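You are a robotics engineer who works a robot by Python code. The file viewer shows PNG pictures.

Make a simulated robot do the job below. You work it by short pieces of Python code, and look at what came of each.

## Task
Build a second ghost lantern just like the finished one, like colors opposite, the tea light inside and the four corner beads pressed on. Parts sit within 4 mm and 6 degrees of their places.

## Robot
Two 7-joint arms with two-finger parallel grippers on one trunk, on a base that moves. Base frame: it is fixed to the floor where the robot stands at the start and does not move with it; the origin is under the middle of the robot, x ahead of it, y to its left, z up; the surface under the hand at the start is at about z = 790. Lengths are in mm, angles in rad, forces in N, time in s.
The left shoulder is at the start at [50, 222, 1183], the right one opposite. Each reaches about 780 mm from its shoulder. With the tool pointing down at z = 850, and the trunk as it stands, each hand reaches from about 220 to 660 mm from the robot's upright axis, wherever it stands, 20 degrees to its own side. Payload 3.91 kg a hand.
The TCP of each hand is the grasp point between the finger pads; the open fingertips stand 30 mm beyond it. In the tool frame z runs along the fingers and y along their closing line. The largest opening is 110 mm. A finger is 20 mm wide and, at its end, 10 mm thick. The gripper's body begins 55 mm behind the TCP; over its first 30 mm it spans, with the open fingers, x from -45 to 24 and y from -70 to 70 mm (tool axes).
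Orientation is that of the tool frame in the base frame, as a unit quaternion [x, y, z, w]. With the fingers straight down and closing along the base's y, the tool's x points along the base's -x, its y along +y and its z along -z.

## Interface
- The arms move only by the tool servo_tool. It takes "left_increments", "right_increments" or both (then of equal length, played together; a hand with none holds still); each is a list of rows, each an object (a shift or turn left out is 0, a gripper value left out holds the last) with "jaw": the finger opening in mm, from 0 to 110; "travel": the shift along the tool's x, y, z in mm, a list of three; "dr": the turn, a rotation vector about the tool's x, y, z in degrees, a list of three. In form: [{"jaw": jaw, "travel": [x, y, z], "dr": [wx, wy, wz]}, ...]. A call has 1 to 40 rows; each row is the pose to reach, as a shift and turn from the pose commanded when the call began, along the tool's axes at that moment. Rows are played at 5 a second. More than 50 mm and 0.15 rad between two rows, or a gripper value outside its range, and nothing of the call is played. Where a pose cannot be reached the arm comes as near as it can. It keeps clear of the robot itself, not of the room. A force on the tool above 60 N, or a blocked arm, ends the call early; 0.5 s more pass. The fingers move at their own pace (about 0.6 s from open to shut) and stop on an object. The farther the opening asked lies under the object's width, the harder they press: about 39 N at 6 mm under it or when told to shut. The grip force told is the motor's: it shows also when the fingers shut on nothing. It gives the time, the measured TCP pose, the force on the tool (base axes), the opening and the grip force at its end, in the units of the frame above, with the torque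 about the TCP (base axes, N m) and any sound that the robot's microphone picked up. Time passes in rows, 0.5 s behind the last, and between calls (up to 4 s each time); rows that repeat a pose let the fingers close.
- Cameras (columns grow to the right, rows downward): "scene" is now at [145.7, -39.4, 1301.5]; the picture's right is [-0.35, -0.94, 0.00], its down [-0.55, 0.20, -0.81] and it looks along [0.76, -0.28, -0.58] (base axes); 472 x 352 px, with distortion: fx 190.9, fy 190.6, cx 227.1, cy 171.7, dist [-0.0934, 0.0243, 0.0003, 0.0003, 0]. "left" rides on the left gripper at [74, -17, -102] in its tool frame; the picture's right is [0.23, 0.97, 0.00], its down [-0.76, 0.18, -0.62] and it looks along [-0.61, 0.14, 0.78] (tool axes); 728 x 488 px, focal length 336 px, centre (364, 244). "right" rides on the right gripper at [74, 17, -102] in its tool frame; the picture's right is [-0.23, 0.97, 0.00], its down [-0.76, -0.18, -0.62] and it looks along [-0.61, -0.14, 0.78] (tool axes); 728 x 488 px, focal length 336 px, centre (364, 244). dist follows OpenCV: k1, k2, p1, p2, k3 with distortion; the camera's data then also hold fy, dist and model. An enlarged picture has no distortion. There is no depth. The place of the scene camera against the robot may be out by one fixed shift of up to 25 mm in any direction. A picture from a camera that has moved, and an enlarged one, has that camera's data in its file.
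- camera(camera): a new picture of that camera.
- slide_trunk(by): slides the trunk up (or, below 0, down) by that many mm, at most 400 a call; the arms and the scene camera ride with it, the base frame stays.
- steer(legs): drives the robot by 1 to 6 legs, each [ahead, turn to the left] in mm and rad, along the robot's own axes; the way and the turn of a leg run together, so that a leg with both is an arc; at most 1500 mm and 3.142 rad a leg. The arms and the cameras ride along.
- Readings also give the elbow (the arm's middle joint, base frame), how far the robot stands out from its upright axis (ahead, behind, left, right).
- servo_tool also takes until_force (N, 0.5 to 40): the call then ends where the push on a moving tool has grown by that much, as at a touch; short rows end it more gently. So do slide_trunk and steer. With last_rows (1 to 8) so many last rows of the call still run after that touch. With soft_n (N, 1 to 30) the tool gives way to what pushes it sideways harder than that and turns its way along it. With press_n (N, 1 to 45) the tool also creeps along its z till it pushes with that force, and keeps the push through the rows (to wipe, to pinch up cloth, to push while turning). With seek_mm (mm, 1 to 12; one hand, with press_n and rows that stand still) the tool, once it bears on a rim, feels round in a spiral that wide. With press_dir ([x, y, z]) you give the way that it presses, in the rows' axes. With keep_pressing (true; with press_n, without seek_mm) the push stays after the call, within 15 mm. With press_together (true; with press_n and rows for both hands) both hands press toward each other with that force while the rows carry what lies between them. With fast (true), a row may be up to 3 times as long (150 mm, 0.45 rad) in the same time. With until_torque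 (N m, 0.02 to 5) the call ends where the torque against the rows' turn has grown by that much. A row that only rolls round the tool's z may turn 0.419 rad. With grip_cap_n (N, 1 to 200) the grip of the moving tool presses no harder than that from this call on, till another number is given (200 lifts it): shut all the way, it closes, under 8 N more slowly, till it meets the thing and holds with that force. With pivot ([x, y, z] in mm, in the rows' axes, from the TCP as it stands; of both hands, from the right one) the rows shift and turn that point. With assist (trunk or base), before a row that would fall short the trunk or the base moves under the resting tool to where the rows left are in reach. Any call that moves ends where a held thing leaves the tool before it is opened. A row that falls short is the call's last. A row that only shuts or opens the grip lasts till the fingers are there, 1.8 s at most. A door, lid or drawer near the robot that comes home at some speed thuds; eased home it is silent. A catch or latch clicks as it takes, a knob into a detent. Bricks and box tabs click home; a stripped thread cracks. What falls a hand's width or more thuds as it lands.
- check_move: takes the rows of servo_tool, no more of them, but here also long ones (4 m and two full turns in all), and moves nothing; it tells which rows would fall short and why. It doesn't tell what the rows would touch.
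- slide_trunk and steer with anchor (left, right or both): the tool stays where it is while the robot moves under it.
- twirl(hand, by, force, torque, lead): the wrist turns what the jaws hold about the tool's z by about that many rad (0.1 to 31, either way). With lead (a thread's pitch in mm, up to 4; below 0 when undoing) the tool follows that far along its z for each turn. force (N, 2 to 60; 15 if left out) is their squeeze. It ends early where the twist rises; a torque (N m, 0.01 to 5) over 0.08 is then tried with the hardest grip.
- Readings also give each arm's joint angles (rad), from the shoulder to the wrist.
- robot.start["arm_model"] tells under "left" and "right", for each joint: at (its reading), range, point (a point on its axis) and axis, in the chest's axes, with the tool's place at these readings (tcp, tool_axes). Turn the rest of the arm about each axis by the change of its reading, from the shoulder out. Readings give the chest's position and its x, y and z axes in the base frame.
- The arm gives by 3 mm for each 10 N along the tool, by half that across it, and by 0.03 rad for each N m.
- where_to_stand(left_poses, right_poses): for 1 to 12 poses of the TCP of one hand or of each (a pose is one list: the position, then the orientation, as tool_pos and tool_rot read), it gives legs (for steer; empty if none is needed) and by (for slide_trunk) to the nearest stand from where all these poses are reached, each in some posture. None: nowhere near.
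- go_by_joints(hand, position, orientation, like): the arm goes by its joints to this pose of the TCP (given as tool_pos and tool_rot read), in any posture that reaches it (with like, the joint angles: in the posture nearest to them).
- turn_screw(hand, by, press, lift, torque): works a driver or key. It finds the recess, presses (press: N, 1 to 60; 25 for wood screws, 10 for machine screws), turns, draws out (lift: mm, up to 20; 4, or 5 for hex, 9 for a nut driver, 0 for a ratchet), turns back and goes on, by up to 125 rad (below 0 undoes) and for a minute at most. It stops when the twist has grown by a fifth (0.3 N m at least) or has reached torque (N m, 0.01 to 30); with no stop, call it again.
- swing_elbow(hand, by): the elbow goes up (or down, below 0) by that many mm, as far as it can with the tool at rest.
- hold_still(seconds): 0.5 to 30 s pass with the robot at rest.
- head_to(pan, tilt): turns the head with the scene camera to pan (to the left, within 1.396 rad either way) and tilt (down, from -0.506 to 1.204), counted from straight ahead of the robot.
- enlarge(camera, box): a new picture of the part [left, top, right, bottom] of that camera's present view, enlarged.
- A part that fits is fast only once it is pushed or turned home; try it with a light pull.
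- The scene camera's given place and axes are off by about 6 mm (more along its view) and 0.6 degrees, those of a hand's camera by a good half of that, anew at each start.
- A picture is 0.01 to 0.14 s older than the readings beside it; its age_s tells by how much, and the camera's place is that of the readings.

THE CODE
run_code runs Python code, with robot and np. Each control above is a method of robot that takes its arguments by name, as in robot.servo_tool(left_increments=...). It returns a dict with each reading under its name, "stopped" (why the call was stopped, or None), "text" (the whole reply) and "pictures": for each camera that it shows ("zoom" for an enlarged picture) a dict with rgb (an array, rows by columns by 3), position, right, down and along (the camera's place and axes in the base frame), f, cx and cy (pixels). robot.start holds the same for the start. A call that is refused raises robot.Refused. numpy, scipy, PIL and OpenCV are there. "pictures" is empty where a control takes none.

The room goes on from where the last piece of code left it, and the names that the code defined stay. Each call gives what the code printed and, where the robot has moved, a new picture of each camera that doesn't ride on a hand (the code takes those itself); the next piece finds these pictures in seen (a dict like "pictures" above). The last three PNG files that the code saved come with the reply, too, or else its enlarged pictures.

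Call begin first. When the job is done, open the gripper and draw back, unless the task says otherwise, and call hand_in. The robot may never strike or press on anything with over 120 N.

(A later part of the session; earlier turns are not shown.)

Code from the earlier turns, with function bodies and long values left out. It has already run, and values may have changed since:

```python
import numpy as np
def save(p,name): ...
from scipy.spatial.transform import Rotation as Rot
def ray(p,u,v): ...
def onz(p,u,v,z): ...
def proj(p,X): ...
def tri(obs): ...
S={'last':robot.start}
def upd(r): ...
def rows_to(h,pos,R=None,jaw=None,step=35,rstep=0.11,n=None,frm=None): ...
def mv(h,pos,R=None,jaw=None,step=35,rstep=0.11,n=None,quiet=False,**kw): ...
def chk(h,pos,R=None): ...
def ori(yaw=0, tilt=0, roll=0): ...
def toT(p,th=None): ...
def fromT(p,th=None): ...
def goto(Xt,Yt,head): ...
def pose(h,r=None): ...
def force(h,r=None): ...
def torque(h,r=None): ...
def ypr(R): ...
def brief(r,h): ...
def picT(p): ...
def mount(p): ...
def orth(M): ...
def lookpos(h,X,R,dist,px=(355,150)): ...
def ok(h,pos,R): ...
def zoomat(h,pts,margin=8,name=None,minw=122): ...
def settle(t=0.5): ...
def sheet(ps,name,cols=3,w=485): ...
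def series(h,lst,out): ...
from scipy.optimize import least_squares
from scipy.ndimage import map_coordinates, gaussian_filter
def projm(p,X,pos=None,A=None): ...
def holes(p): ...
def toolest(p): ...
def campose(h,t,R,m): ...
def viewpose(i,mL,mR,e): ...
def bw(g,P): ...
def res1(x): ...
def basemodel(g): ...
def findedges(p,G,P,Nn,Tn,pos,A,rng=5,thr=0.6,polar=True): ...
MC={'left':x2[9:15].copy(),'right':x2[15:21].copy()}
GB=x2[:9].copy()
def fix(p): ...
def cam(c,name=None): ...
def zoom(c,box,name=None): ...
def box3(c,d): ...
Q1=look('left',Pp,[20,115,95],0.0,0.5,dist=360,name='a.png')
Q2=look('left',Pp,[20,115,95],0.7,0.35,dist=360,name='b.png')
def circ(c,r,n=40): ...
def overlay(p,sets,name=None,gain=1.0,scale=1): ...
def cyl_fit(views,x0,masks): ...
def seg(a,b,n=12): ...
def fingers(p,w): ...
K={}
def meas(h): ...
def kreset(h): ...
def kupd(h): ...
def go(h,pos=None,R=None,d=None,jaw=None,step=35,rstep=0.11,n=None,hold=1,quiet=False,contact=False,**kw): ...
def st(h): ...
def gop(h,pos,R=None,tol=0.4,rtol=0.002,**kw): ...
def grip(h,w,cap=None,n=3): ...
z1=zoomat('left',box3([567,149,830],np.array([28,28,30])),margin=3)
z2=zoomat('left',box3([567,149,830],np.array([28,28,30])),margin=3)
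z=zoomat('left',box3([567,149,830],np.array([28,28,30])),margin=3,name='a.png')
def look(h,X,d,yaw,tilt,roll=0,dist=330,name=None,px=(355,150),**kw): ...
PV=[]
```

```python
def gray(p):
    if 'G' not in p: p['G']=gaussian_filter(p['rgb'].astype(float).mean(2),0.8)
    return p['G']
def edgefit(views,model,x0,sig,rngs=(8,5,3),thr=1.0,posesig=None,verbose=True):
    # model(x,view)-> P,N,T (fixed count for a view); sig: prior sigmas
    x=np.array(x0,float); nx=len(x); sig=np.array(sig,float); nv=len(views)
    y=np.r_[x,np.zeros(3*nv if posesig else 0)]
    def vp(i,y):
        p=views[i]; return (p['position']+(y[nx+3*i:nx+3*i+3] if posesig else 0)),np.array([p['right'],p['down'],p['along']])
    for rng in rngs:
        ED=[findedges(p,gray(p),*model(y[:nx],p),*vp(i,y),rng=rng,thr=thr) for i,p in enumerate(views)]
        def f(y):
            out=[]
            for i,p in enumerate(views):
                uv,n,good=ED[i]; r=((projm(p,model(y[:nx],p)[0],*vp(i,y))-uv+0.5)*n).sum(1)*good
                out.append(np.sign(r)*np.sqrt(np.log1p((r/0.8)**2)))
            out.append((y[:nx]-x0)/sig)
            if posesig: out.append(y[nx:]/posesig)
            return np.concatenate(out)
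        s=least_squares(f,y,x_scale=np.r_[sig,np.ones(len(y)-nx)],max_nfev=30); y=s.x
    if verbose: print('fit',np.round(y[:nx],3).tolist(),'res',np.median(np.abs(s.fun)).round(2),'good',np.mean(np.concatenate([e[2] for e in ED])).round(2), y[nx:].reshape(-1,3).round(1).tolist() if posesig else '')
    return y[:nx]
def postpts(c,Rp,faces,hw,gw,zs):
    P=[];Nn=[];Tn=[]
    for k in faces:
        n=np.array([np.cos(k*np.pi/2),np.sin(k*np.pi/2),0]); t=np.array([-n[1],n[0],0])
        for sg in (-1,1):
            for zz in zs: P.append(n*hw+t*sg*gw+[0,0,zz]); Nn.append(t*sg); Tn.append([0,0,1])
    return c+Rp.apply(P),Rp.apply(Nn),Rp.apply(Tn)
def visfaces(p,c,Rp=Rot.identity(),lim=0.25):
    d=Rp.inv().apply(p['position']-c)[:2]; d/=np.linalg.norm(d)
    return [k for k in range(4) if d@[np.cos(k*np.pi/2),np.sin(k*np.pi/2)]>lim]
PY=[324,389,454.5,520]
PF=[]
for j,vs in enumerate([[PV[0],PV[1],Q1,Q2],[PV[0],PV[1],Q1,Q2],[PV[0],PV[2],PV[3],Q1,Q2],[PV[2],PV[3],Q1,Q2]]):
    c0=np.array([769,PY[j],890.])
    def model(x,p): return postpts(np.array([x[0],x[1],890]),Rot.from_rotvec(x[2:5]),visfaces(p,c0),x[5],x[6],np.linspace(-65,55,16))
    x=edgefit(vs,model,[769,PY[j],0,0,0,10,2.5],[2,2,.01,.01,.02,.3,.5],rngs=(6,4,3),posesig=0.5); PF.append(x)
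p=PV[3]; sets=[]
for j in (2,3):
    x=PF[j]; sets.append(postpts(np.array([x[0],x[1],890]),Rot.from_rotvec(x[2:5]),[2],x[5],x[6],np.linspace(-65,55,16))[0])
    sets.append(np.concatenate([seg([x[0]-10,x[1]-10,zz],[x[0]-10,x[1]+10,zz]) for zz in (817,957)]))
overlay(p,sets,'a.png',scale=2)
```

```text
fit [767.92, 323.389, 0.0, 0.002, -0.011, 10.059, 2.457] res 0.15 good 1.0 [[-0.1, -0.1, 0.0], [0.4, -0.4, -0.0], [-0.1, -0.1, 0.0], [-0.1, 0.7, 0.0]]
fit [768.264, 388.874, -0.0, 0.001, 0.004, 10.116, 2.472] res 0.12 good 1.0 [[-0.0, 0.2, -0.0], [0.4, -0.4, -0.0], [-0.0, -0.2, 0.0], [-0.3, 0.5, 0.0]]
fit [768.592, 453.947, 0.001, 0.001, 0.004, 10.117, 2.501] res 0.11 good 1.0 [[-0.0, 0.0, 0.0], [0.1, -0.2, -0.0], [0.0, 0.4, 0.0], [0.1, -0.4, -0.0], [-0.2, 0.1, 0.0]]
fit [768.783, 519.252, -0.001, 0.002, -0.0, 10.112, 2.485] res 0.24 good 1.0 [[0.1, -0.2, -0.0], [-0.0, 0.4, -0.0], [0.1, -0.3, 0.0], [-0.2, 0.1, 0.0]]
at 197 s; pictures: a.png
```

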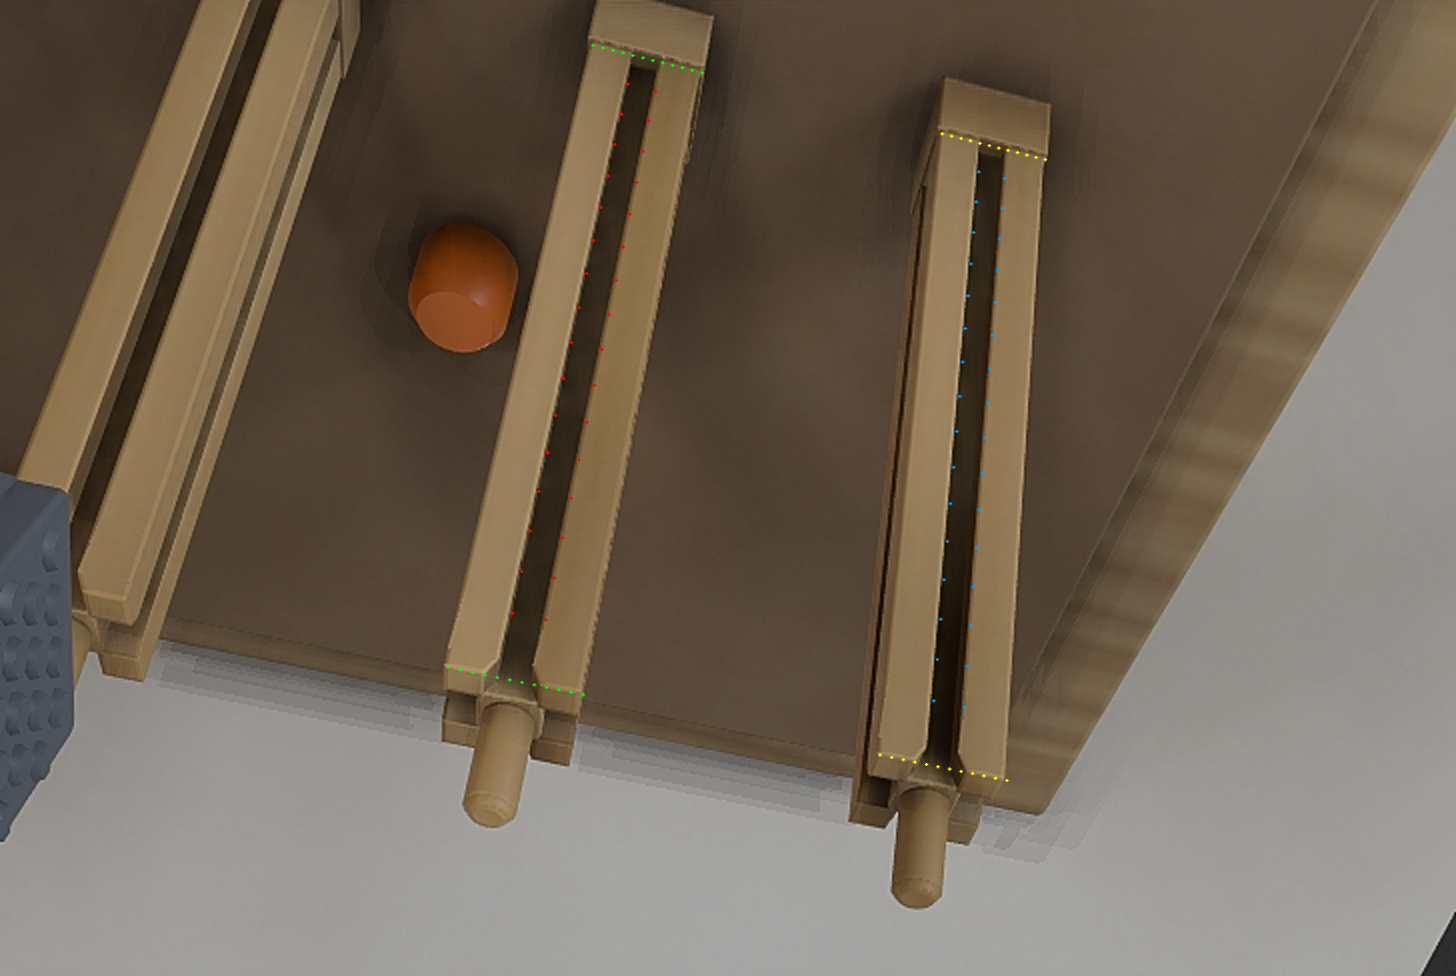

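```python
Rp_=ori(-0.004,0.35)
def post_approach(j):
    x=PF[j]; Pg=np.array([768.1+0.004*(x[1]-323),x[1],935.]); tg=Pg-Rp_.apply([0,0,10])
    go('left',tg+[-45,0,90],Rp_,jaw=42,quiet=True)
    gop('left',tg+[-20,0,50],Rp_)
    gop('left',tg,Rp_,step=12)
    return Pg
def fit_post_in_hand(p,c0,R0=Rot.identity(),zs=np.linspace(-125,-30,24),faces=None,rngs=(10,5,3)):
    # c0: the body's top centre; one view: side shift and lean are seen, depth through the known width
    faces=faces or visfaces(p,c0+R0.apply([0,0,-70]),R0)
    def model(x,q): return postpts(c0+x[:3]*[1,1,0],Rot.from_rotvec(x[3:6])*R0,faces,10.08,2.48,zs)
    return edgefit([p],model,np.zeros(6),[.5,2,1,.02,.004,.005],rngs=rngs)
Pg=post_approach(0)
z=zoom('left',[200,0,500,260])
c0=np.array([Pg[0],Pg[1],957.3])
overlay(z,[postpts(c0,Rot.identity(),[2],10.08,2.48,np.linspace(-140,0,29))[0]],'a.png',scale=1.5)
```

```text
left t 201.8 K [744.81 323.28 994.26] [-0.004, 0.352, 0.001] raw [744.94 323.7  994.1 ] F [ 0.6 -0.2  0.6] T [-0.04 -0.01  0.02] w 41.7 g 0.0 
left t 203.7 K [764.45 323.59 944.35] [-0.002, 0.35, -0.0] raw [762.9  324.29 943.9 ] F [0.7 0.1 0.5] T [-0.01  0.03 -0.01] w 41.7 g 0.1
at 204 s; pictures: scene, a.png
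```

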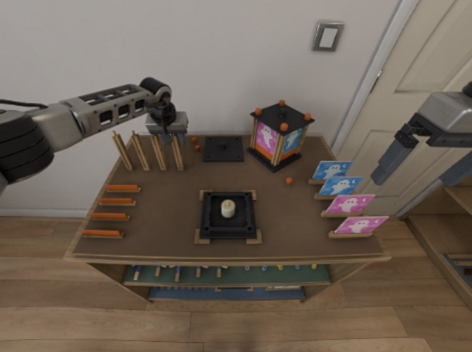

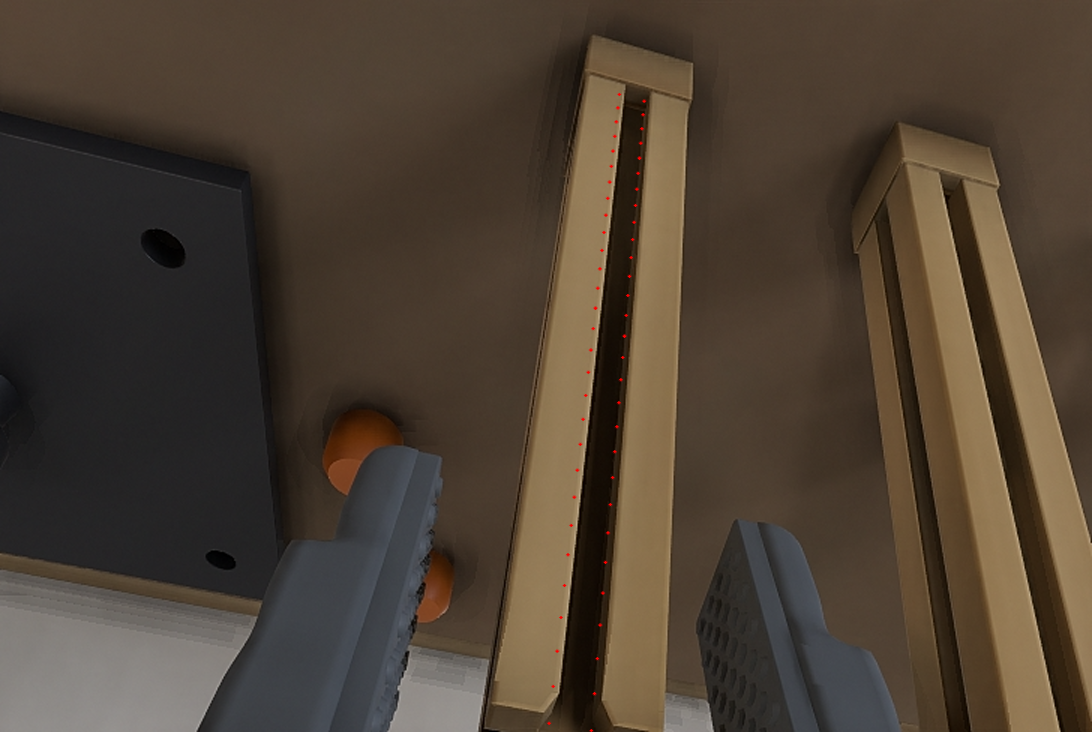

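```python
def withpose(p,t,R):
    q=dict(p); pos,A=campose(p['cam'],np.array(t,float),R,MC[p['cam']]); q['position']=pos; q['right'],q['down'],q['along']=A; q['est']=(np.array(t,float),R); return q
def kv(p): return withpose(p,K[p['cam']]['t'],K[p['cam']]['R'])
def post_grab(Pg):
    t0,R0=K['left']['t'].copy(),K['left']['R']
    c0=np.array([Pg[0],Pg[1],957.3])
    za=withpose(zoom('left',[200,0,500,260]),t0,R0); xa=fit_post_in_hand(za,c0)
    grip('left',0,cap=200)
    go('left',d=[0,0,20],step=4,contact=True); go('left',d=[0,0,50],step=20)
    zb=withpose(zoom('left',[200,0,500,260]),t0,R0); xb=fit_post_in_hand(zb,c0)
    sheet([overlay(z,[postpts(c0,Rot.identity(),[2],10.08,2.48,np.linspace(-140,0,29))[0]]) for z in (za,zb)],'a.png',cols=2,w=728)
    return t0,R0,c0,xa,xb
PG=post_grab(Pg)
```

```text
fit [-0.323, 0.396, 0.0, 0.002, 0.001, 0.0] res 0.27 good 1.0 
left t 204.7 K [764.45 323.59 944.35] [-0.002, 0.35, -0.0] raw [762.84 324.16 943.9 ] F [-0.1 -0.4 -0.3] T [ 0.01 -0.02  0.  ] w 19.3 g 38.9 
left t 206.1 K [764.45 323.59 964.35] [-0.002, 0.35, -0.0] raw [762.49 323.39 964.3 ] F [ 0.2 -1.1 -0.6] T [ 0.02 -0.02  0.01] w 19.3 g 38.6 
left t 207.2 K [ 763.98  324.15 1013.91] [-0.0, 0.351, -0.002] raw [ 763.52  324.63 1013.1 ] F [-0.6  0.6 -0.6] T [ 0.04 -0.02  0.  ] w 19.3 g 39.0 
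fit [-0.335, 0.58, -0.0, 0.002, 0.001, 0.0] res 0.26 good 1.0
at 207 s; pictures: scene, a.png
```

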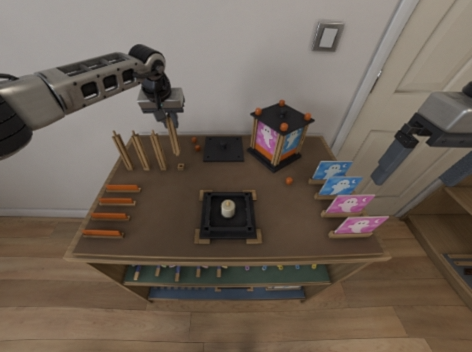

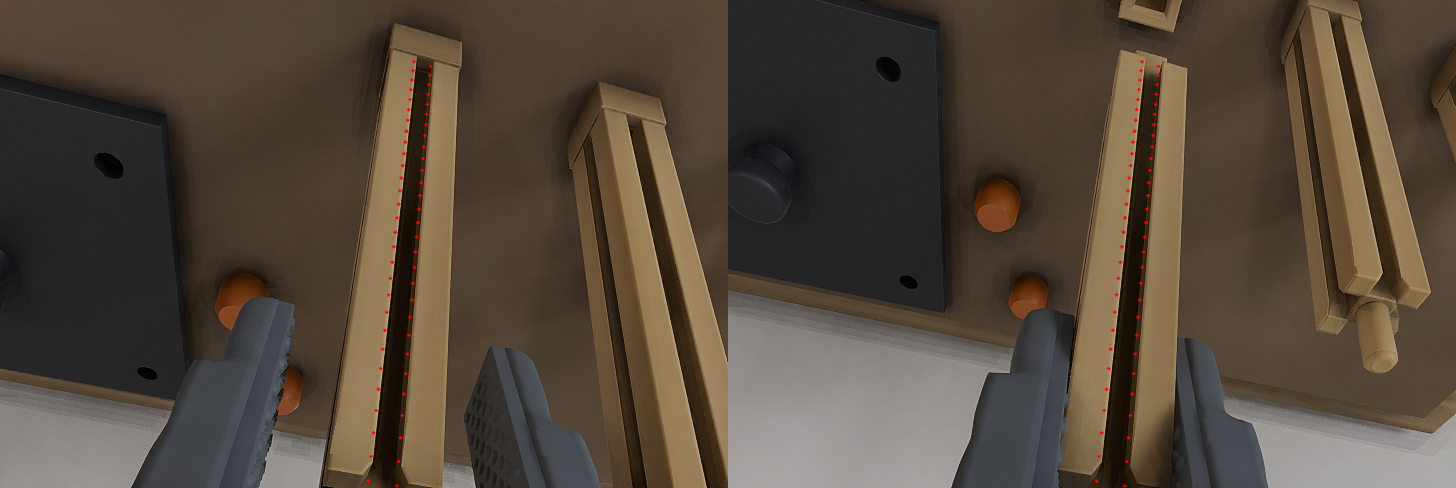

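```python
a_=GB[3]; SK={n:bw(GB,[[sx*a_,sy*a_,GB[4]]])[0] for n,(sx,sy) in dict(FR=(1,-1),FL=(1,1),NR=(-1,-1),NL=(-1,1)).items()}; print(SK)
def sq(c,h,n=7,yaw=-0.004): 
    P=np.concatenate([seg([h,-h,0],[h,h,0],n),seg([-h,-h,0],[-h,h,0],n),seg([-h,h,0],[h,h,0],n),seg([-h,-h,0],[h,-h,0],n)]); return np.array(c)+Rot.from_euler('z',yaw).apply(P)
def post_target(PG,name,dz):
    t0,R0,c0,xa,xb=PG
    tip=np.array([c0[0]+xa[0],t0[1],817.0]); tip_t=R0.inv().apply(tip-t0)   # body's bottom centre in the tool frame
    return SK[name]+[0,0,dz]-Rp_.apply(tip_t),tip_t
def post_view(PG,name,fn='a.png'):
    _,tip_t=post_target(PG,name,0); k=K['left']; b=k['t']+k['R'].apply(tip_t)
    z=kv(zoomat('left',box3(SK[name]+[0,0,10],np.array([22,22,22])),margin=2,minw=100))
    overlay(z,[sq(SK[name],10.3),sq(SK[name],7),sq(b,10.08),sq(b-[0,0,13.5],5)],fn,gain=1.6,scale=1.5); print('body bottom',b,'socket',SK[name]); return z
tg,_=post_target(PG,'FR',19)
go('left',[700,300,1050],quiet=True); go('left',tg+[0,20,75],quiet=True)
gop('left',tg+[0,0,25],Rp_); gop('left',tg,Rp_,step=10)
z=post_view(PG,'FR')
```

```text
{'FR': array([627.04,  88.88, 829.09]), 'FL': array([627.5 , 209.14, 829.09]), 'NR': array([506.78,  89.34, 829.09]), 'NL': array([507.24, 209.6 , 829.09])}
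left t 212.6 K [ 623.89   88.38 1000.33] [-0.002, 0.35, 0.002] raw [ 623.63   88.06 1000.1 ] F [ 0.2  0.7 -0.4] T [-0.02 -0.02 -0.01] w 19.3 g 38.8 
left t 214.6 K [623.81  88.78 975.53] [-0.004, 0.35, 0.001] raw [623.39  88.4  975.5 ] F [ 0.  -0.1  0.6] T [ 0.02  0.02 -0.01] w 19.3 g 38.9 
body bottom [627.07  88.91 848.17] socket [627.04  88.88 829.09]
at 215 s; pictures: scene, a.png
```

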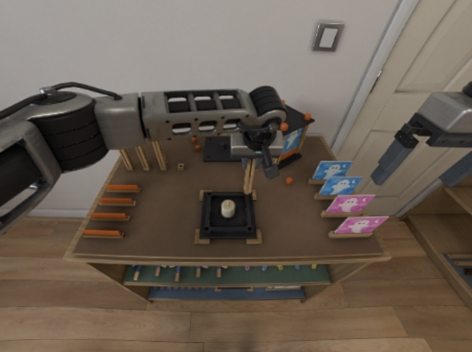

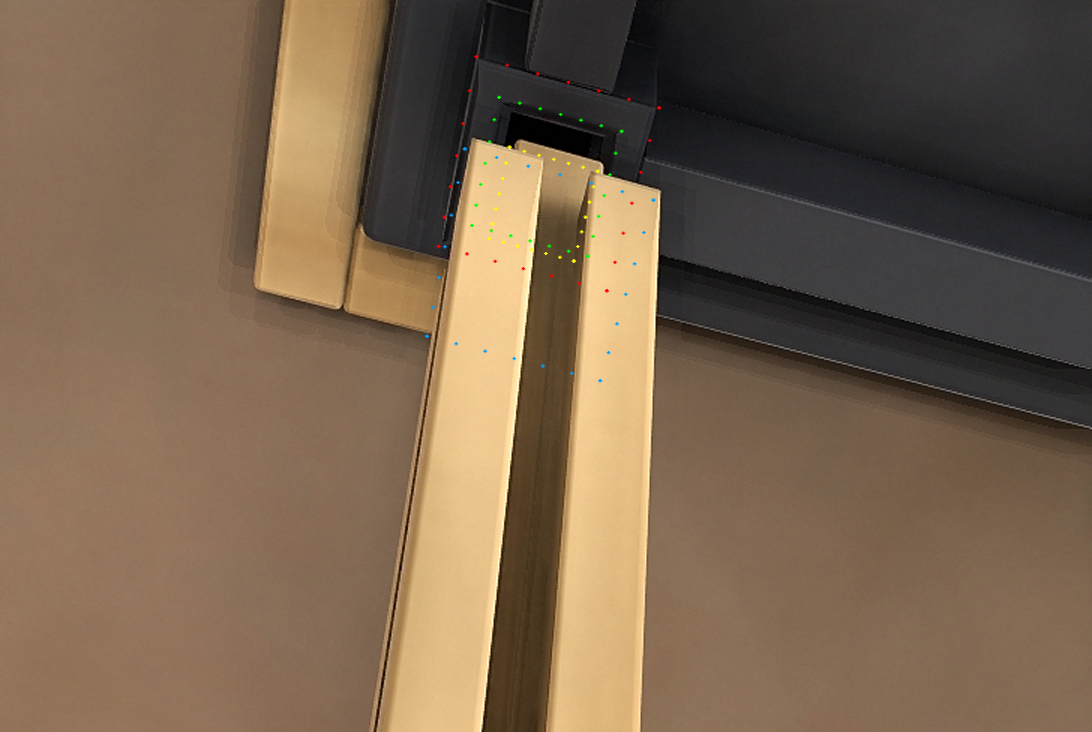

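```python
go('left',d=[0.6,-0.5,-3],step=3)
go('left',d=[0,0,-20],step=1.5,until_force=6)
z=post_view(PG,'FR')
```

```text
left t 215.3 K [624.55  88.39 972.5 ] [-0.004, 0.35, 0.001] raw [624.24  88.72 972.3 ] F [0.  0.5 0.4] T [-0.01 -0.    0.  ] w 19.3 g 38.8 
left t 218.8 K [623.06  87.82 956.89] [-0.006, 0.351, 0.001] raw [622.37  87.16 957.1 ] F [1.2 0.6 0. ] T [ 0.01 -0.06 -0.01] w 19.3 g 39.1 stopped in row 15 (left hand): the force on the tool changed by as much as was asked; the commanded pose now lies on the row's line, as far along as the tool got
body bottom [626.53  88.04 829.54] socket [627.04  88.88 829.09]
at 219 s; pictures: scene, a.png
```

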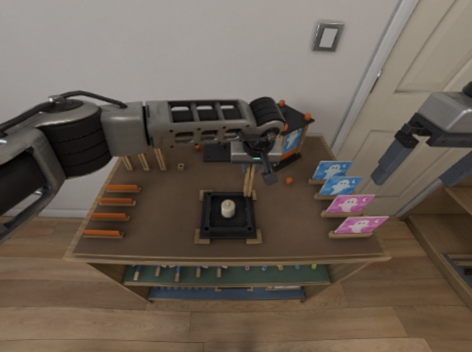

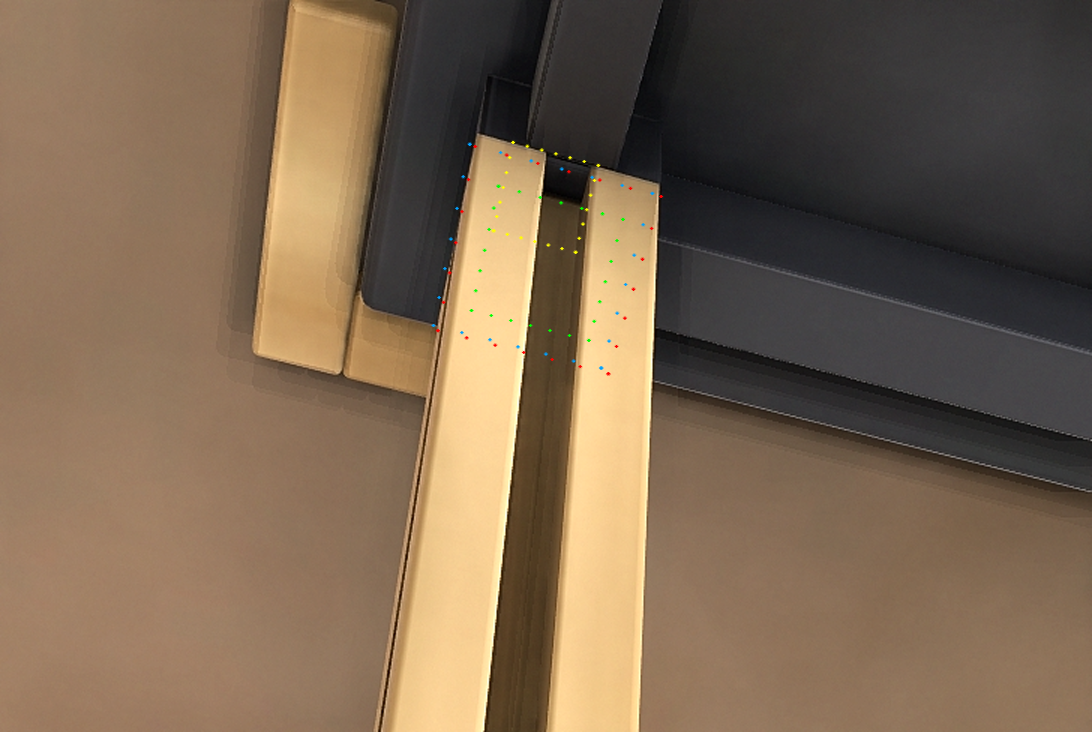

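```python
for i in range(4):
    go('left',d=[0,0,-1.2],n=1,hold=2,contact=True)
    if force('left')[2]>16: break
print(S['last']['text'])
n=i+1
go('left',d=[0,0,1.2*n],n=2,hold=2,contact=True)
go('left',d=[0,0,1.2],n=1,hold=2,contact=True)
go('left',d=[0,0,-1.2],n=1,hold=2,contact=True)
```

```text
left t 219.4 K [623.06  87.82 955.69] [-0.006, 0.351, 0.001] raw [622.46  87.19 957.1 ] F [ 0.4 -0.4  2.4] T [ 0.04 -0.03  0.02] w 19.3 g 38.9 
left t 220.1 K [623.06  87.82 954.49] [-0.006, 0.351, 0.001] raw [622.46  87.19 957.1 ] F [0.4 1.  4.5] T [ 0.01 -0.02 -0.04] w 19.3 g 39.3 
left t 220.8 K [623.06  87.82 953.29] [-0.006, 0.351, 0.001] raw [622.72  87.08 957.1 ] F [-0.6  1.5  6.1] T [0.07 0.11 0.  ] w 19.3 g 39.2 
left t 221.5 K [623.06  87.82 952.09] [-0.006, 0.351, 0.001] raw [622.45  87.51 957.1 ] F [ 0.4 -0.9  8. ] T [-0.05  0.05 -0.01] w 19.3 g 38.9 
time: 221.5
left_tool_pos: [613.1, -138.6, 957.1]
left_tool_rot: [0.179, 0.968, -0.033, 0.171]
left_contact_force: [0.1, -1.0, 8.0]
left_mean force: [-0.4, -0.03, 8.26]
left_ft_torque: [-0.03, 0.06, -0.01]
left_width: 19.3
left_grip_force: 38.9
left_joint angles: [1.4, -0.038, -1.649, 1.201, -2.046, 1.339, -1.831]
left_elbow: [547.2, 171.5, 1175.1]
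right_tool_pos: [362.6, -283.1, 1130.2]
right_tool_rot: [0.19, 0.982, 0.003, 0.0]
right_contact_force: [-0.6, 0.5, 0.4]
right_mean force: [0.1, 0.08, -0.06]
right_ft_torque: [0.02, -0.04, 0.0]
right_width: 109.8
right_grip_force: 0.0
right_joint angles: [1.747, 1.318, -1.41, 2.178, -1.335, 1.81, -2.229]
right_elbow: [111.2, -406.8, 1245.8]
left joints allow a turn about the tool's z of: [1.222, -5.236]
trunk travel left (down, up): [-468.0, 14.0]
robot x, y, heading: [158.6, 115.8, -0.363]
stands out: [536.0, 293.0, 293.0, 569.0]
chest position: [159.4, 113.3, 1226.9]
chest axes: [[0.9351, -0.3545, 0.0007], [0.3545, 0.9351, -0.0001], [-0.0006, 0.0003, 1.0]]
head pan, tilt: [0.002, 0.801]
left t 222.4 K [623.06  87.82 956.89] [-0.006, 0.351, 0.001] raw [622.52  87.32 957.1 ] F [0.5 0.5 0.5] T [-0.03 -0.03  0.  ] w 19.3 g 38.7 
left t 223.1 K [623.06  87.82 958.09] [-0.006, 0.351, 0.001] raw [625.09  87.87 956.4 ] F [-0.5 -0.3 -0.7] T [ 0.03  0.06 -0.02] w 19.3 g 38.8 
left t 223.8 K [623.06  87.82 956.89] [-0.006, 0.351, 0.001] raw [622.33  88.96 955.8 ] F [ 0.3  0.4 -0.4] T [0.   0.04 0.03] w 19.3 g 39.5
at 224 s; pictures: scene
```

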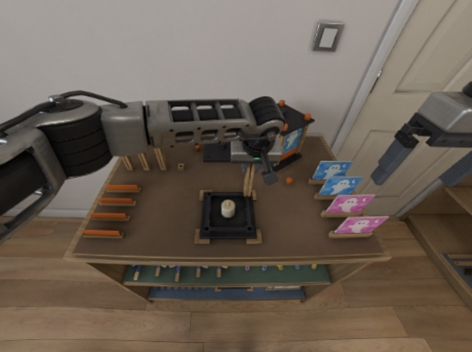

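```python
def post_release(name):
    grip('left',42)
    go('left',d=[-20,0,55],step=15,quiet=True); go('left',d=[-25,0,50],quiet=True)
    z=kv(zoomat('left',box3(SK[name]+[0,0,75],np.array([12,12,88])),margin=3))
    c0=SK[name]+[0,0,140.3]; x=fit_post_in_hand(z,c0,zs=np.linspace(-130,-15,24))
    overlay(z,[postpts(c0,Rot.identity(),[2],10.08,2.48,np.linspace(-140,0,29))[0]],'b.png')
post_release('FR')
go('left',[680,330,1080],quiet=True)
Pg=post_approach(1); PG=post_grab(Pg)
tg,_=post_target(PG,'FL',19)
go('left',[700,330,1050],quiet=True); go('left',tg+[0,20,75],quiet=True)
gop('left',tg+[0,0,25],Rp_); gop('left',tg,Rp_,step=10)
z=post_view(PG,'FL','c.png')
```

```text
left t 224.8 K [623.06  87.82 956.89] [-0.006, 0.351, 0.001] raw [622.23  88.92 955.8 ] F [ 0.1 -1.2  0.5] T [-0.04 -0.01  0.02] w 42.3 g 0.0 
fit [-0.124, 0.011, 0.0, -0.0, 0.001, 0.0] res 0.09 good 1.0 
left t 231.7 K [745.17 389.11 994.38] [-0.004, 0.35, -0.0] raw [744.79 389.61 994.4 ] F [ 0.2 -0.2  0.4] T [ 0.01 -0.03  0.  ] w 42.3 g 0.1 
left t 233.1 K [765.07 388.78 944.16] [-0.005, 0.349, -0.001] raw [764.84 389.19 943.9 ] F [-1.3 -0.6  0.4] T [-0.02  0.    0.02] w 42.3 g 0.0 
fit [-0.209, -0.043, -0.0, 0.001, 0.001, 0.0] res 0.09 good 1.0 
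left t 234.3 K [765.07 388.78 944.16] [-0.005, 0.349, -0.001] raw [764.7  389.56 943.8 ] F [-0.5 -0.4  0.1] T [ 0.04  0.01 -0.02] w 19.6 g 39.0 
left t 235.6 K [765.07 388.78 964.16] [-0.005, 0.349, -0.001] raw [764.77 388.52 963.6 ] F [ 0.1  0.  -0.2] T [0.01 0.   0.  ] w 19.6 g 39.7 
left t 236.7 K [ 765.18  388.76 1014.14] [0.0, 0.349, -0.002] raw [ 765.65  388.75 1013.7 ] F [-0.5 -0.2 -1.8] T [ 0.02  0.03 -0.01] w 19.6 g 38.6 
fit [-0.25, 0.278, 0.0, -0.003, 0.001, 0.0] res 0.1 good 1.0 
left t 240.6 K [ 624.36  209.05 1000.44] [-0.004, 0.35, -0.001] raw [ 623.83  209.51 1000.6 ] F [ 0.1  0.  -0.9] T [-0.02 -0.01  0.01] w 19.6 g 39.3 
left t 242.2 K [624.35 208.99 975.33] [-0.005, 0.35, -0.001] raw [623.52 208.64 975.4 ] F [1.7 0.2 0. ] T [-0.01  0.03 -0.01] w 19.6 g 39.3 
body bottom [627.61 208.97 848.18] socket [627.5  209.14 829.09]
at 242 s; pictures: scene, b.png, a.png, c.png
```

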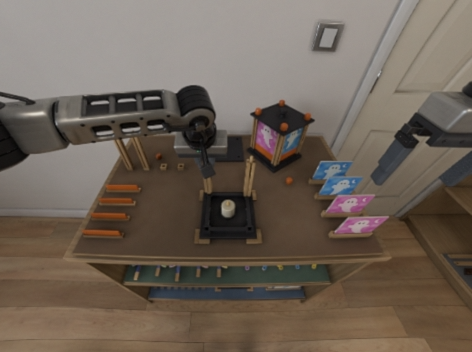

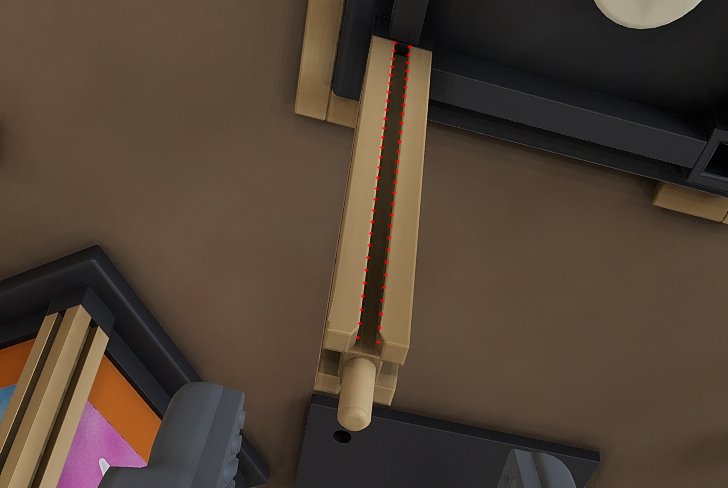

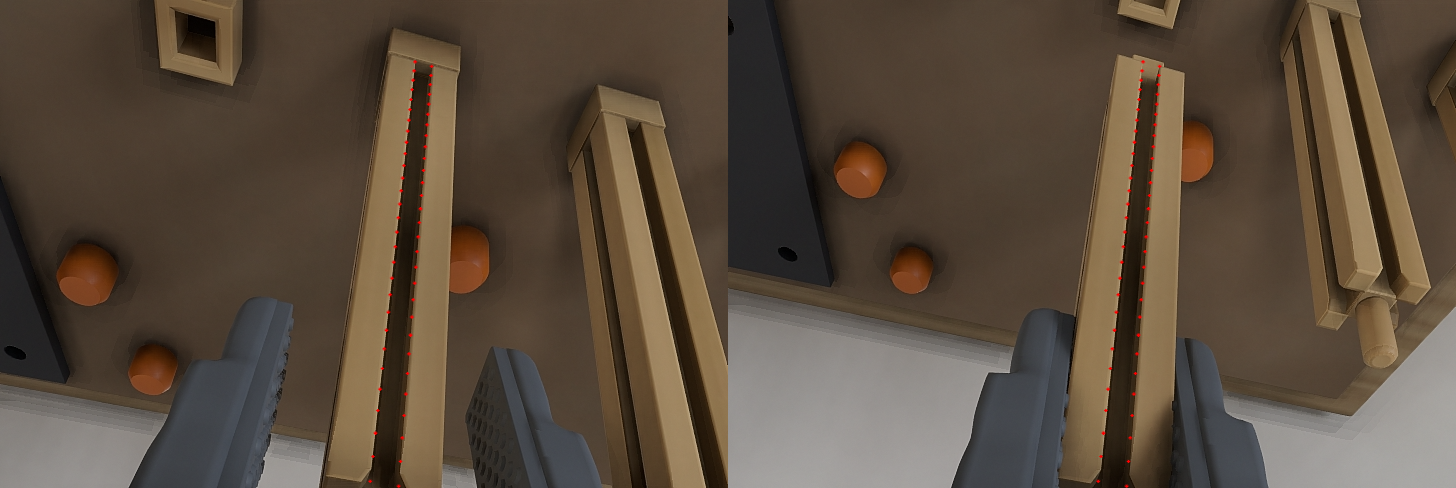

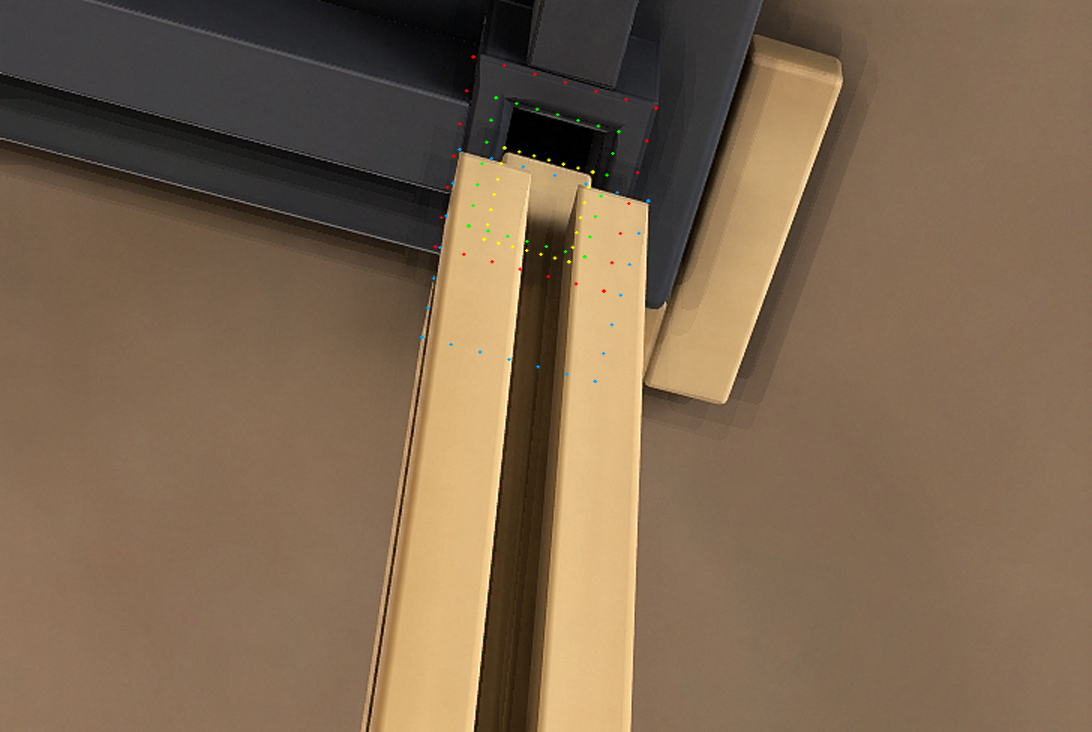

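```python
def post_insert(name,trim):
    go('left',d=[trim[0],trim[1],-3],step=3,quiet=True)
    go('left',d=[0,0,-21],step=1.5,until_force=8)
    z=post_view(PG,name)
    _,tip_t=post_target(PG,name,0); k=K['left']; b=k['t']+k['R'].apply(tip_t)
    if b[2]<831:
        go('left',d=[0,0,-6],n=3,hold=2,contact=True); go('left',d=[0,0,6],n=2,hold=1,contact=True)
        return True
    return False
print(post_insert('FL',(-0.5,0.3)))
```

```text
left t 247.2 K [623.37 207.58 956.09] [-0.006, 0.349, 0.006] raw [623.22 208.31 955.1 ] F [-0.6  0.3  0.2] T [-0.02  0.02 -0.02] w 19.6 g 39.3 stopped in row 16 (left hand): the force on the tool changed by as much as was asked; the commanded pose now lies on the row's line, as far along as the tool got
body bottom [626.57 208.46 828.94] socket [627.5  209.14 829.09]
left t 248.3 K [623.37 207.58 950.09] [-0.006, 0.349, 0.006] raw [623.23 207.99 955.  ] F [-1.3  1.7 12.9] T [ 0.12  0.22 -0.05] w 19.6 g 38.6 
left t 249.0 K [623.37 207.58 956.09] [-0.006, 0.349, 0.006] raw [623.36 207.94 955.1 ] F [0.9 1.1 2.2] T [0.07 0.02 0.03] w 19.6 g 39.6 
True
at 249 s; pictures: scene, a.png
```

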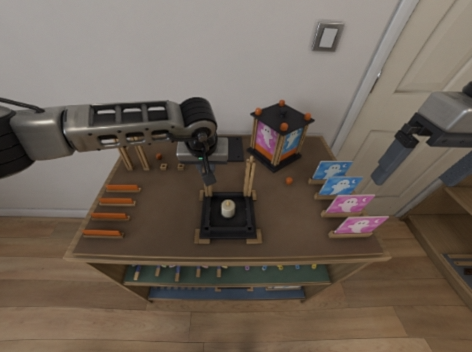

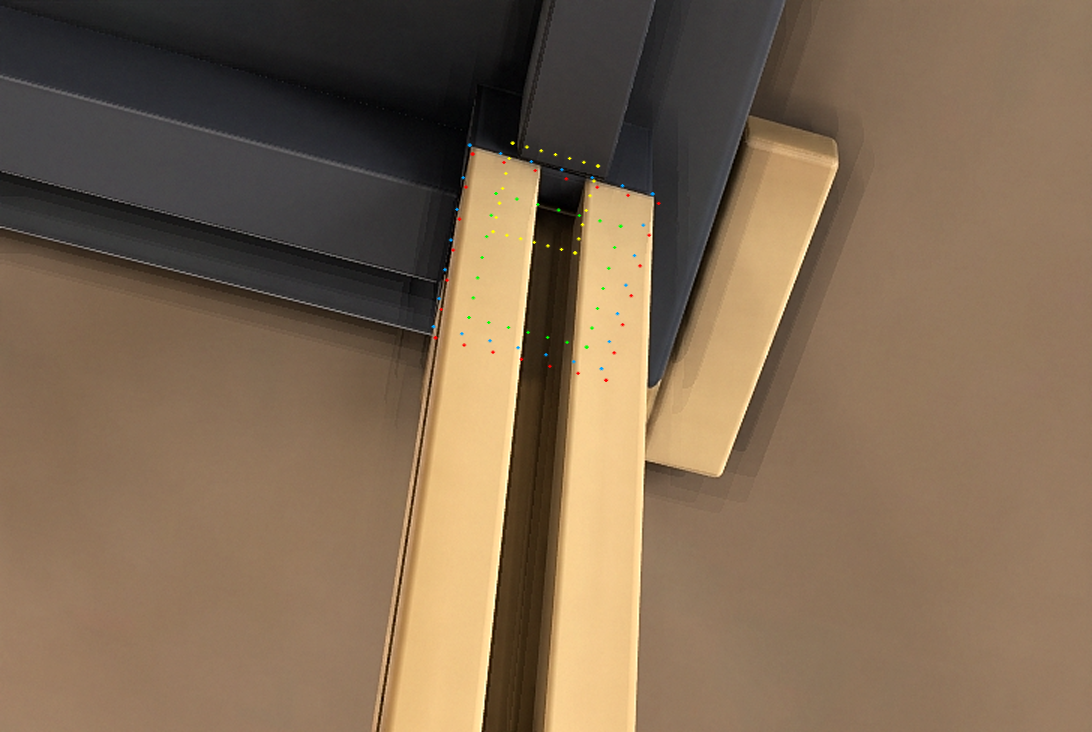

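```python
post_release('FL')
go('left',[680,430,1080],quiet=True)
Pg=post_approach(2); PG=post_grab(Pg)
tg,_=post_target(PG,'NR',19)
go('left',[700,430,1060],quiet=True); go('left',[510,320,1060],quiet=True); go('left',tg+[0,10,75],quiet=True)
gop('left',tg+[0,0,25],Rp_); gop('left',tg,Rp_,step=10)
z=post_view(PG,'NR','c.png')
```

```text
left t 250.0 K [623.37 207.58 956.09] [-0.006, 0.349, 0.006] raw [623.13 208.81 954.5 ] F [0.2 0.1 0.4] T [-0.01 -0.    0.  ] w 42.4 g 0.0 
fit [-0.163, -0.278, 0.0, 0.0, 0.001, 0.0] res 0.23 good 1.0 
left t 257.7 K [744.89 453.94 994.8 ] [-0.005, 0.35, -0.0] raw [743.41 454.53 996.1 ] F [-0.2 -0.8 -0.1] T [-0.02 -0.04  0.  ] w 42.4 g 0.0 
left t 259.7 K [765.18 454.02 944.39] [-0.005, 0.35, -0.0] raw [765.53 454.57 944.2 ] F [-0.2  0.2  0.4] T [-0.01  0.02 -0.03] w 42.4 g 0.1 
fit [-0.328, -0.163, 0.0, 0.001, 0.002, 0.0] res 0.25 good 1.0 
left t 260.7 K [765.18 454.02 944.39] [-0.005, 0.35, -0.0] raw [765.53 454.57 944.2 ] F [ 0.4 -0.2  0. ] T [0.02 0.02 0.  ] w 19.4 g 38.9 
left t 262.2 K [765.18 454.02 964.39] [-0.005, 0.35, -0.0] raw [765.26 455.   962.8 ] F [ 0.   0.4 -0.1] T [ 0.   -0.01 -0.03] w 19.4 g 39.5 
left t 263.3 K [ 764.94  453.76 1014.66] [-0.004, 0.35, -0.001] raw [ 763.29  453.72 1014.7 ] F [-0.2  0.9  0.8] T [ 0.    0.   -0.01] w 19.4 g 38.7 
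fit [-0.335, 0.42, -0.0, -0.003, 0.001, 0.0] res 0.27 good 1.0 
left t 270.8 K [ 503.77   89.31 1000.55] [-0.004, 0.35, 0.0] raw [ 502.73   89.65 1000.6 ] F [0.6 0.1 0.5] T [0. 0. 0.] w 19.4 g 38.8 
left t 273.5 K [503.48  89.52 975.5 ] [-0.005, 0.35, -0.0] raw [502.53  89.9  974.9 ] F [-0.8 -0.6 -0.2] T [-0.01  0.05  0.03] w 19.4 g 39.2 
body bottom [506.62  89.48 848.11] socket [506.78  89.34 829.09]
at 274 s; pictures: scene, b.png, a.png, c.png
```

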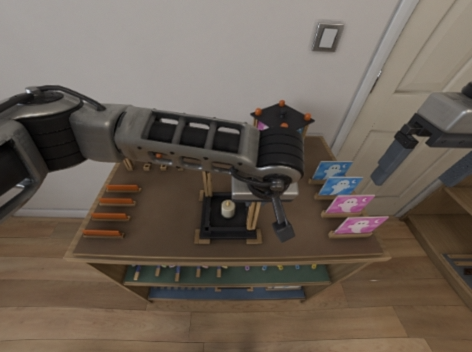

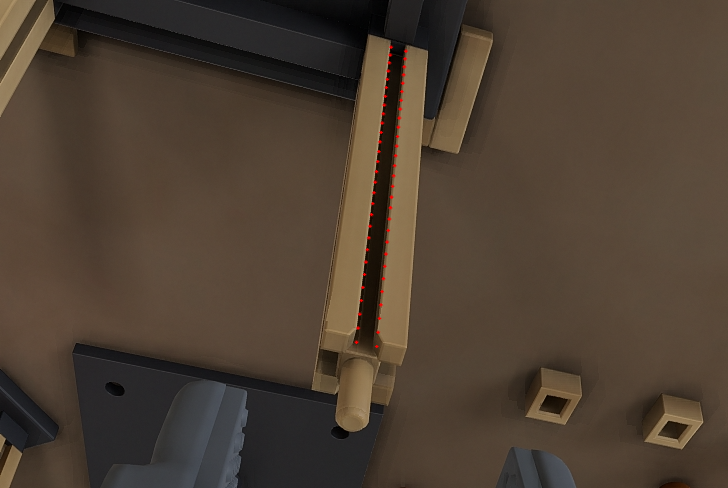

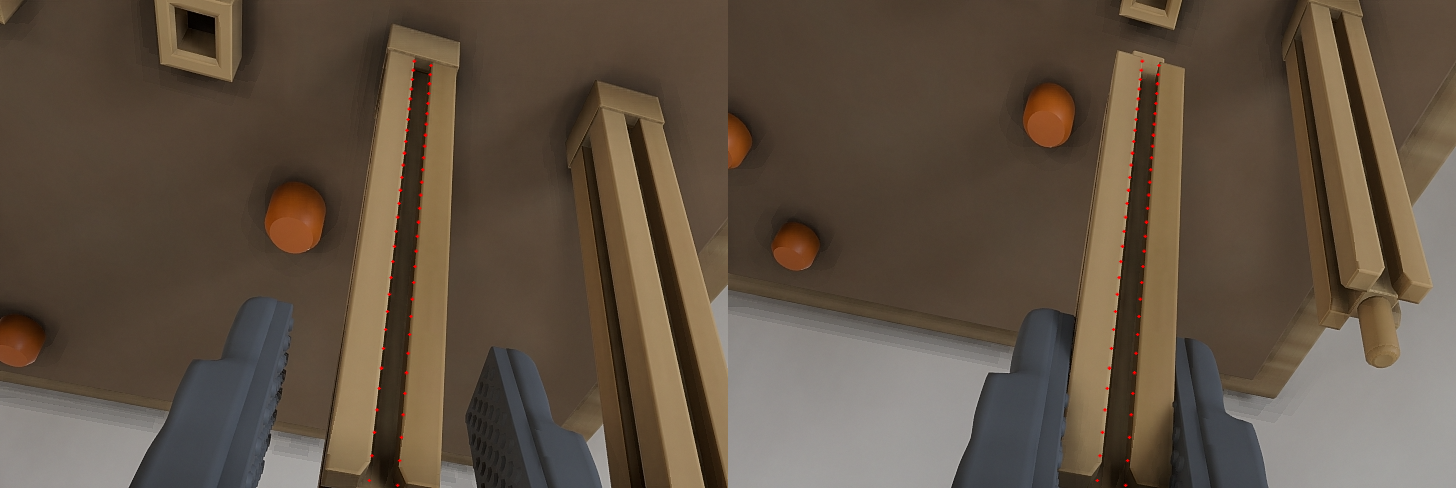

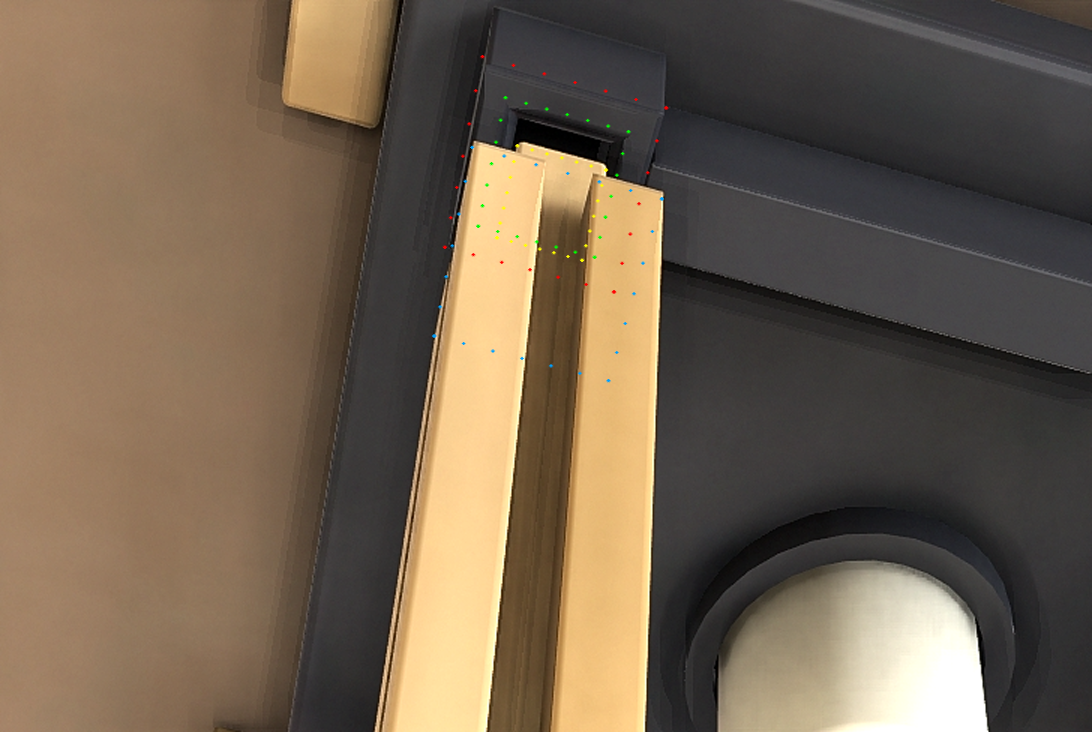

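```python
if post_insert('NR',(1.3,-0.2)):
    post_release('NR')
    go('left',[560,330,1100],quiet=True); go('left',[680,500,1080],quiet=True)
    Pg=post_approach(3); PG=post_grab(Pg)
    tg,_=post_target(PG,'NL',19)
    go('left',[700,480,1060],quiet=True); go('left',[510,340,1060],quiet=True); go('left',tg+[0,10,75],quiet=True)
    gop('left',tg+[0,0,25],Rp_); gop('left',tg,Rp_,step=10)
    z=post_view(PG,'NL','c.png')
```

```text
left t 277.9 K [503.28  88.78 956.12] [0.002, 0.351, 0.004] raw [502.61  88.85 955.6 ] F [ 0.6 -0.3 -0.6] T [-0.02 -0.01  0.  ] w 19.4 g 38.8 stopped in row 15 (left hand): the force on the tool changed by as much as was asked; the commanded pose now lies on the row's line, as far along as the tool got
body bottom [506.55  89.3  828.73] socket [506.78  89.34 829.09]
left t 279.0 K [503.28  88.78 950.12] [0.002, 0.351, 0.004] raw [502.36  88.65 955.5 ] F [-2.   1.6 13.7] T [ 0.1   0.11 -0.03] w 19.4 g 38.6 
left t 279.9 K [503.28  88.78 956.12] [0.002, 0.351, 0.004] raw [504.66  89.63 954.9 ] F [-0.3 -0.1 -0.5] T [-0.13  0.    0.  ] w 19.4 g 38.9 
left t 280.9 K [503.28  88.78 956.12] [0.002, 0.351, 0.004] raw [504.82  89.8  955.  ] F [-0.7 -1.  -0.1] T [ 0.02  0.03 -0.03] w 42.5 g 0.0 
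fit [-0.184, 0.681, 0.0, -0.0, 0.001, 0.0] res 0.19 good 1.0 
left t 290.2 K [745.43 518.97 994.39] [-0.003, 0.35, -0.0] raw [745.11 518.37 994.4 ] F [-0.5 -0.4 -0.3] T [-0.02  0.02  0.  ] w 42.5 g 0.0 
left t 293.7 K [765.4  519.29 944.83] [-0.002, 0.352, 0.002] raw [764.33 520.41 945.5 ] F [-0.4 -1.1 -0.1] T [0.02 0.01 0.  ] w 42.5 g 0.1 
fit [-0.289, -0.364, 0.0, -0.004, 0.001, 0.0] res 0.26 good 1.0 
left t 294.8 K [765.4  519.29 944.83] [-0.002, 0.352, 0.002] raw [764.03 520.08 945.8 ] F [-0.9 -0.4  0.7] T [ 0.02 -0.02  0.01] w 19.5 g 39.7 
left t 296.0 K [765.4  519.29 964.83] [-0.002, 0.352, 0.002] raw [764.19 519.39 964.8 ] F [-0.6 -0.6  0. ] T [-0.   -0.05  0.01] w 19.5 g 39.0 
left t 297.2 K [ 765.45  519.34 1014.95] [0.001, 0.353, 0.001] raw [ 764.93  519.68 1014.8 ] F [-0.   1.5  0.8] T [-0.04 -0.    0.  ] w 19.5 g 39.0 
fit [-0.215, 0.264, 0.0, 0.0, 0.001, 0.0] res 0.09 good 1.0 
left t 303.3 K [ 504.49  209.96 1000.9 ] [-0.004, 0.349, 0.0] raw [ 504.93  210.35 1000.6 ] F [-0.3  0.5 -0.7] T [0.02 0.01 0.04] w 19.5 g 38.6 
left t 305.5 K [504.32 209.7  976.04] [-0.004, 0.349, 0.0] raw [503.8  209.39 976.3 ] F [-0.1  0.1  0.4] T [-0.    0.01  0.01] w 19.5 g 38.9 
body bottom [507.22 209.49 848.2 ] socket [507.24 209.6  829.09]
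at 306 s; pictures: scene, b.png, a.png, c.png
```

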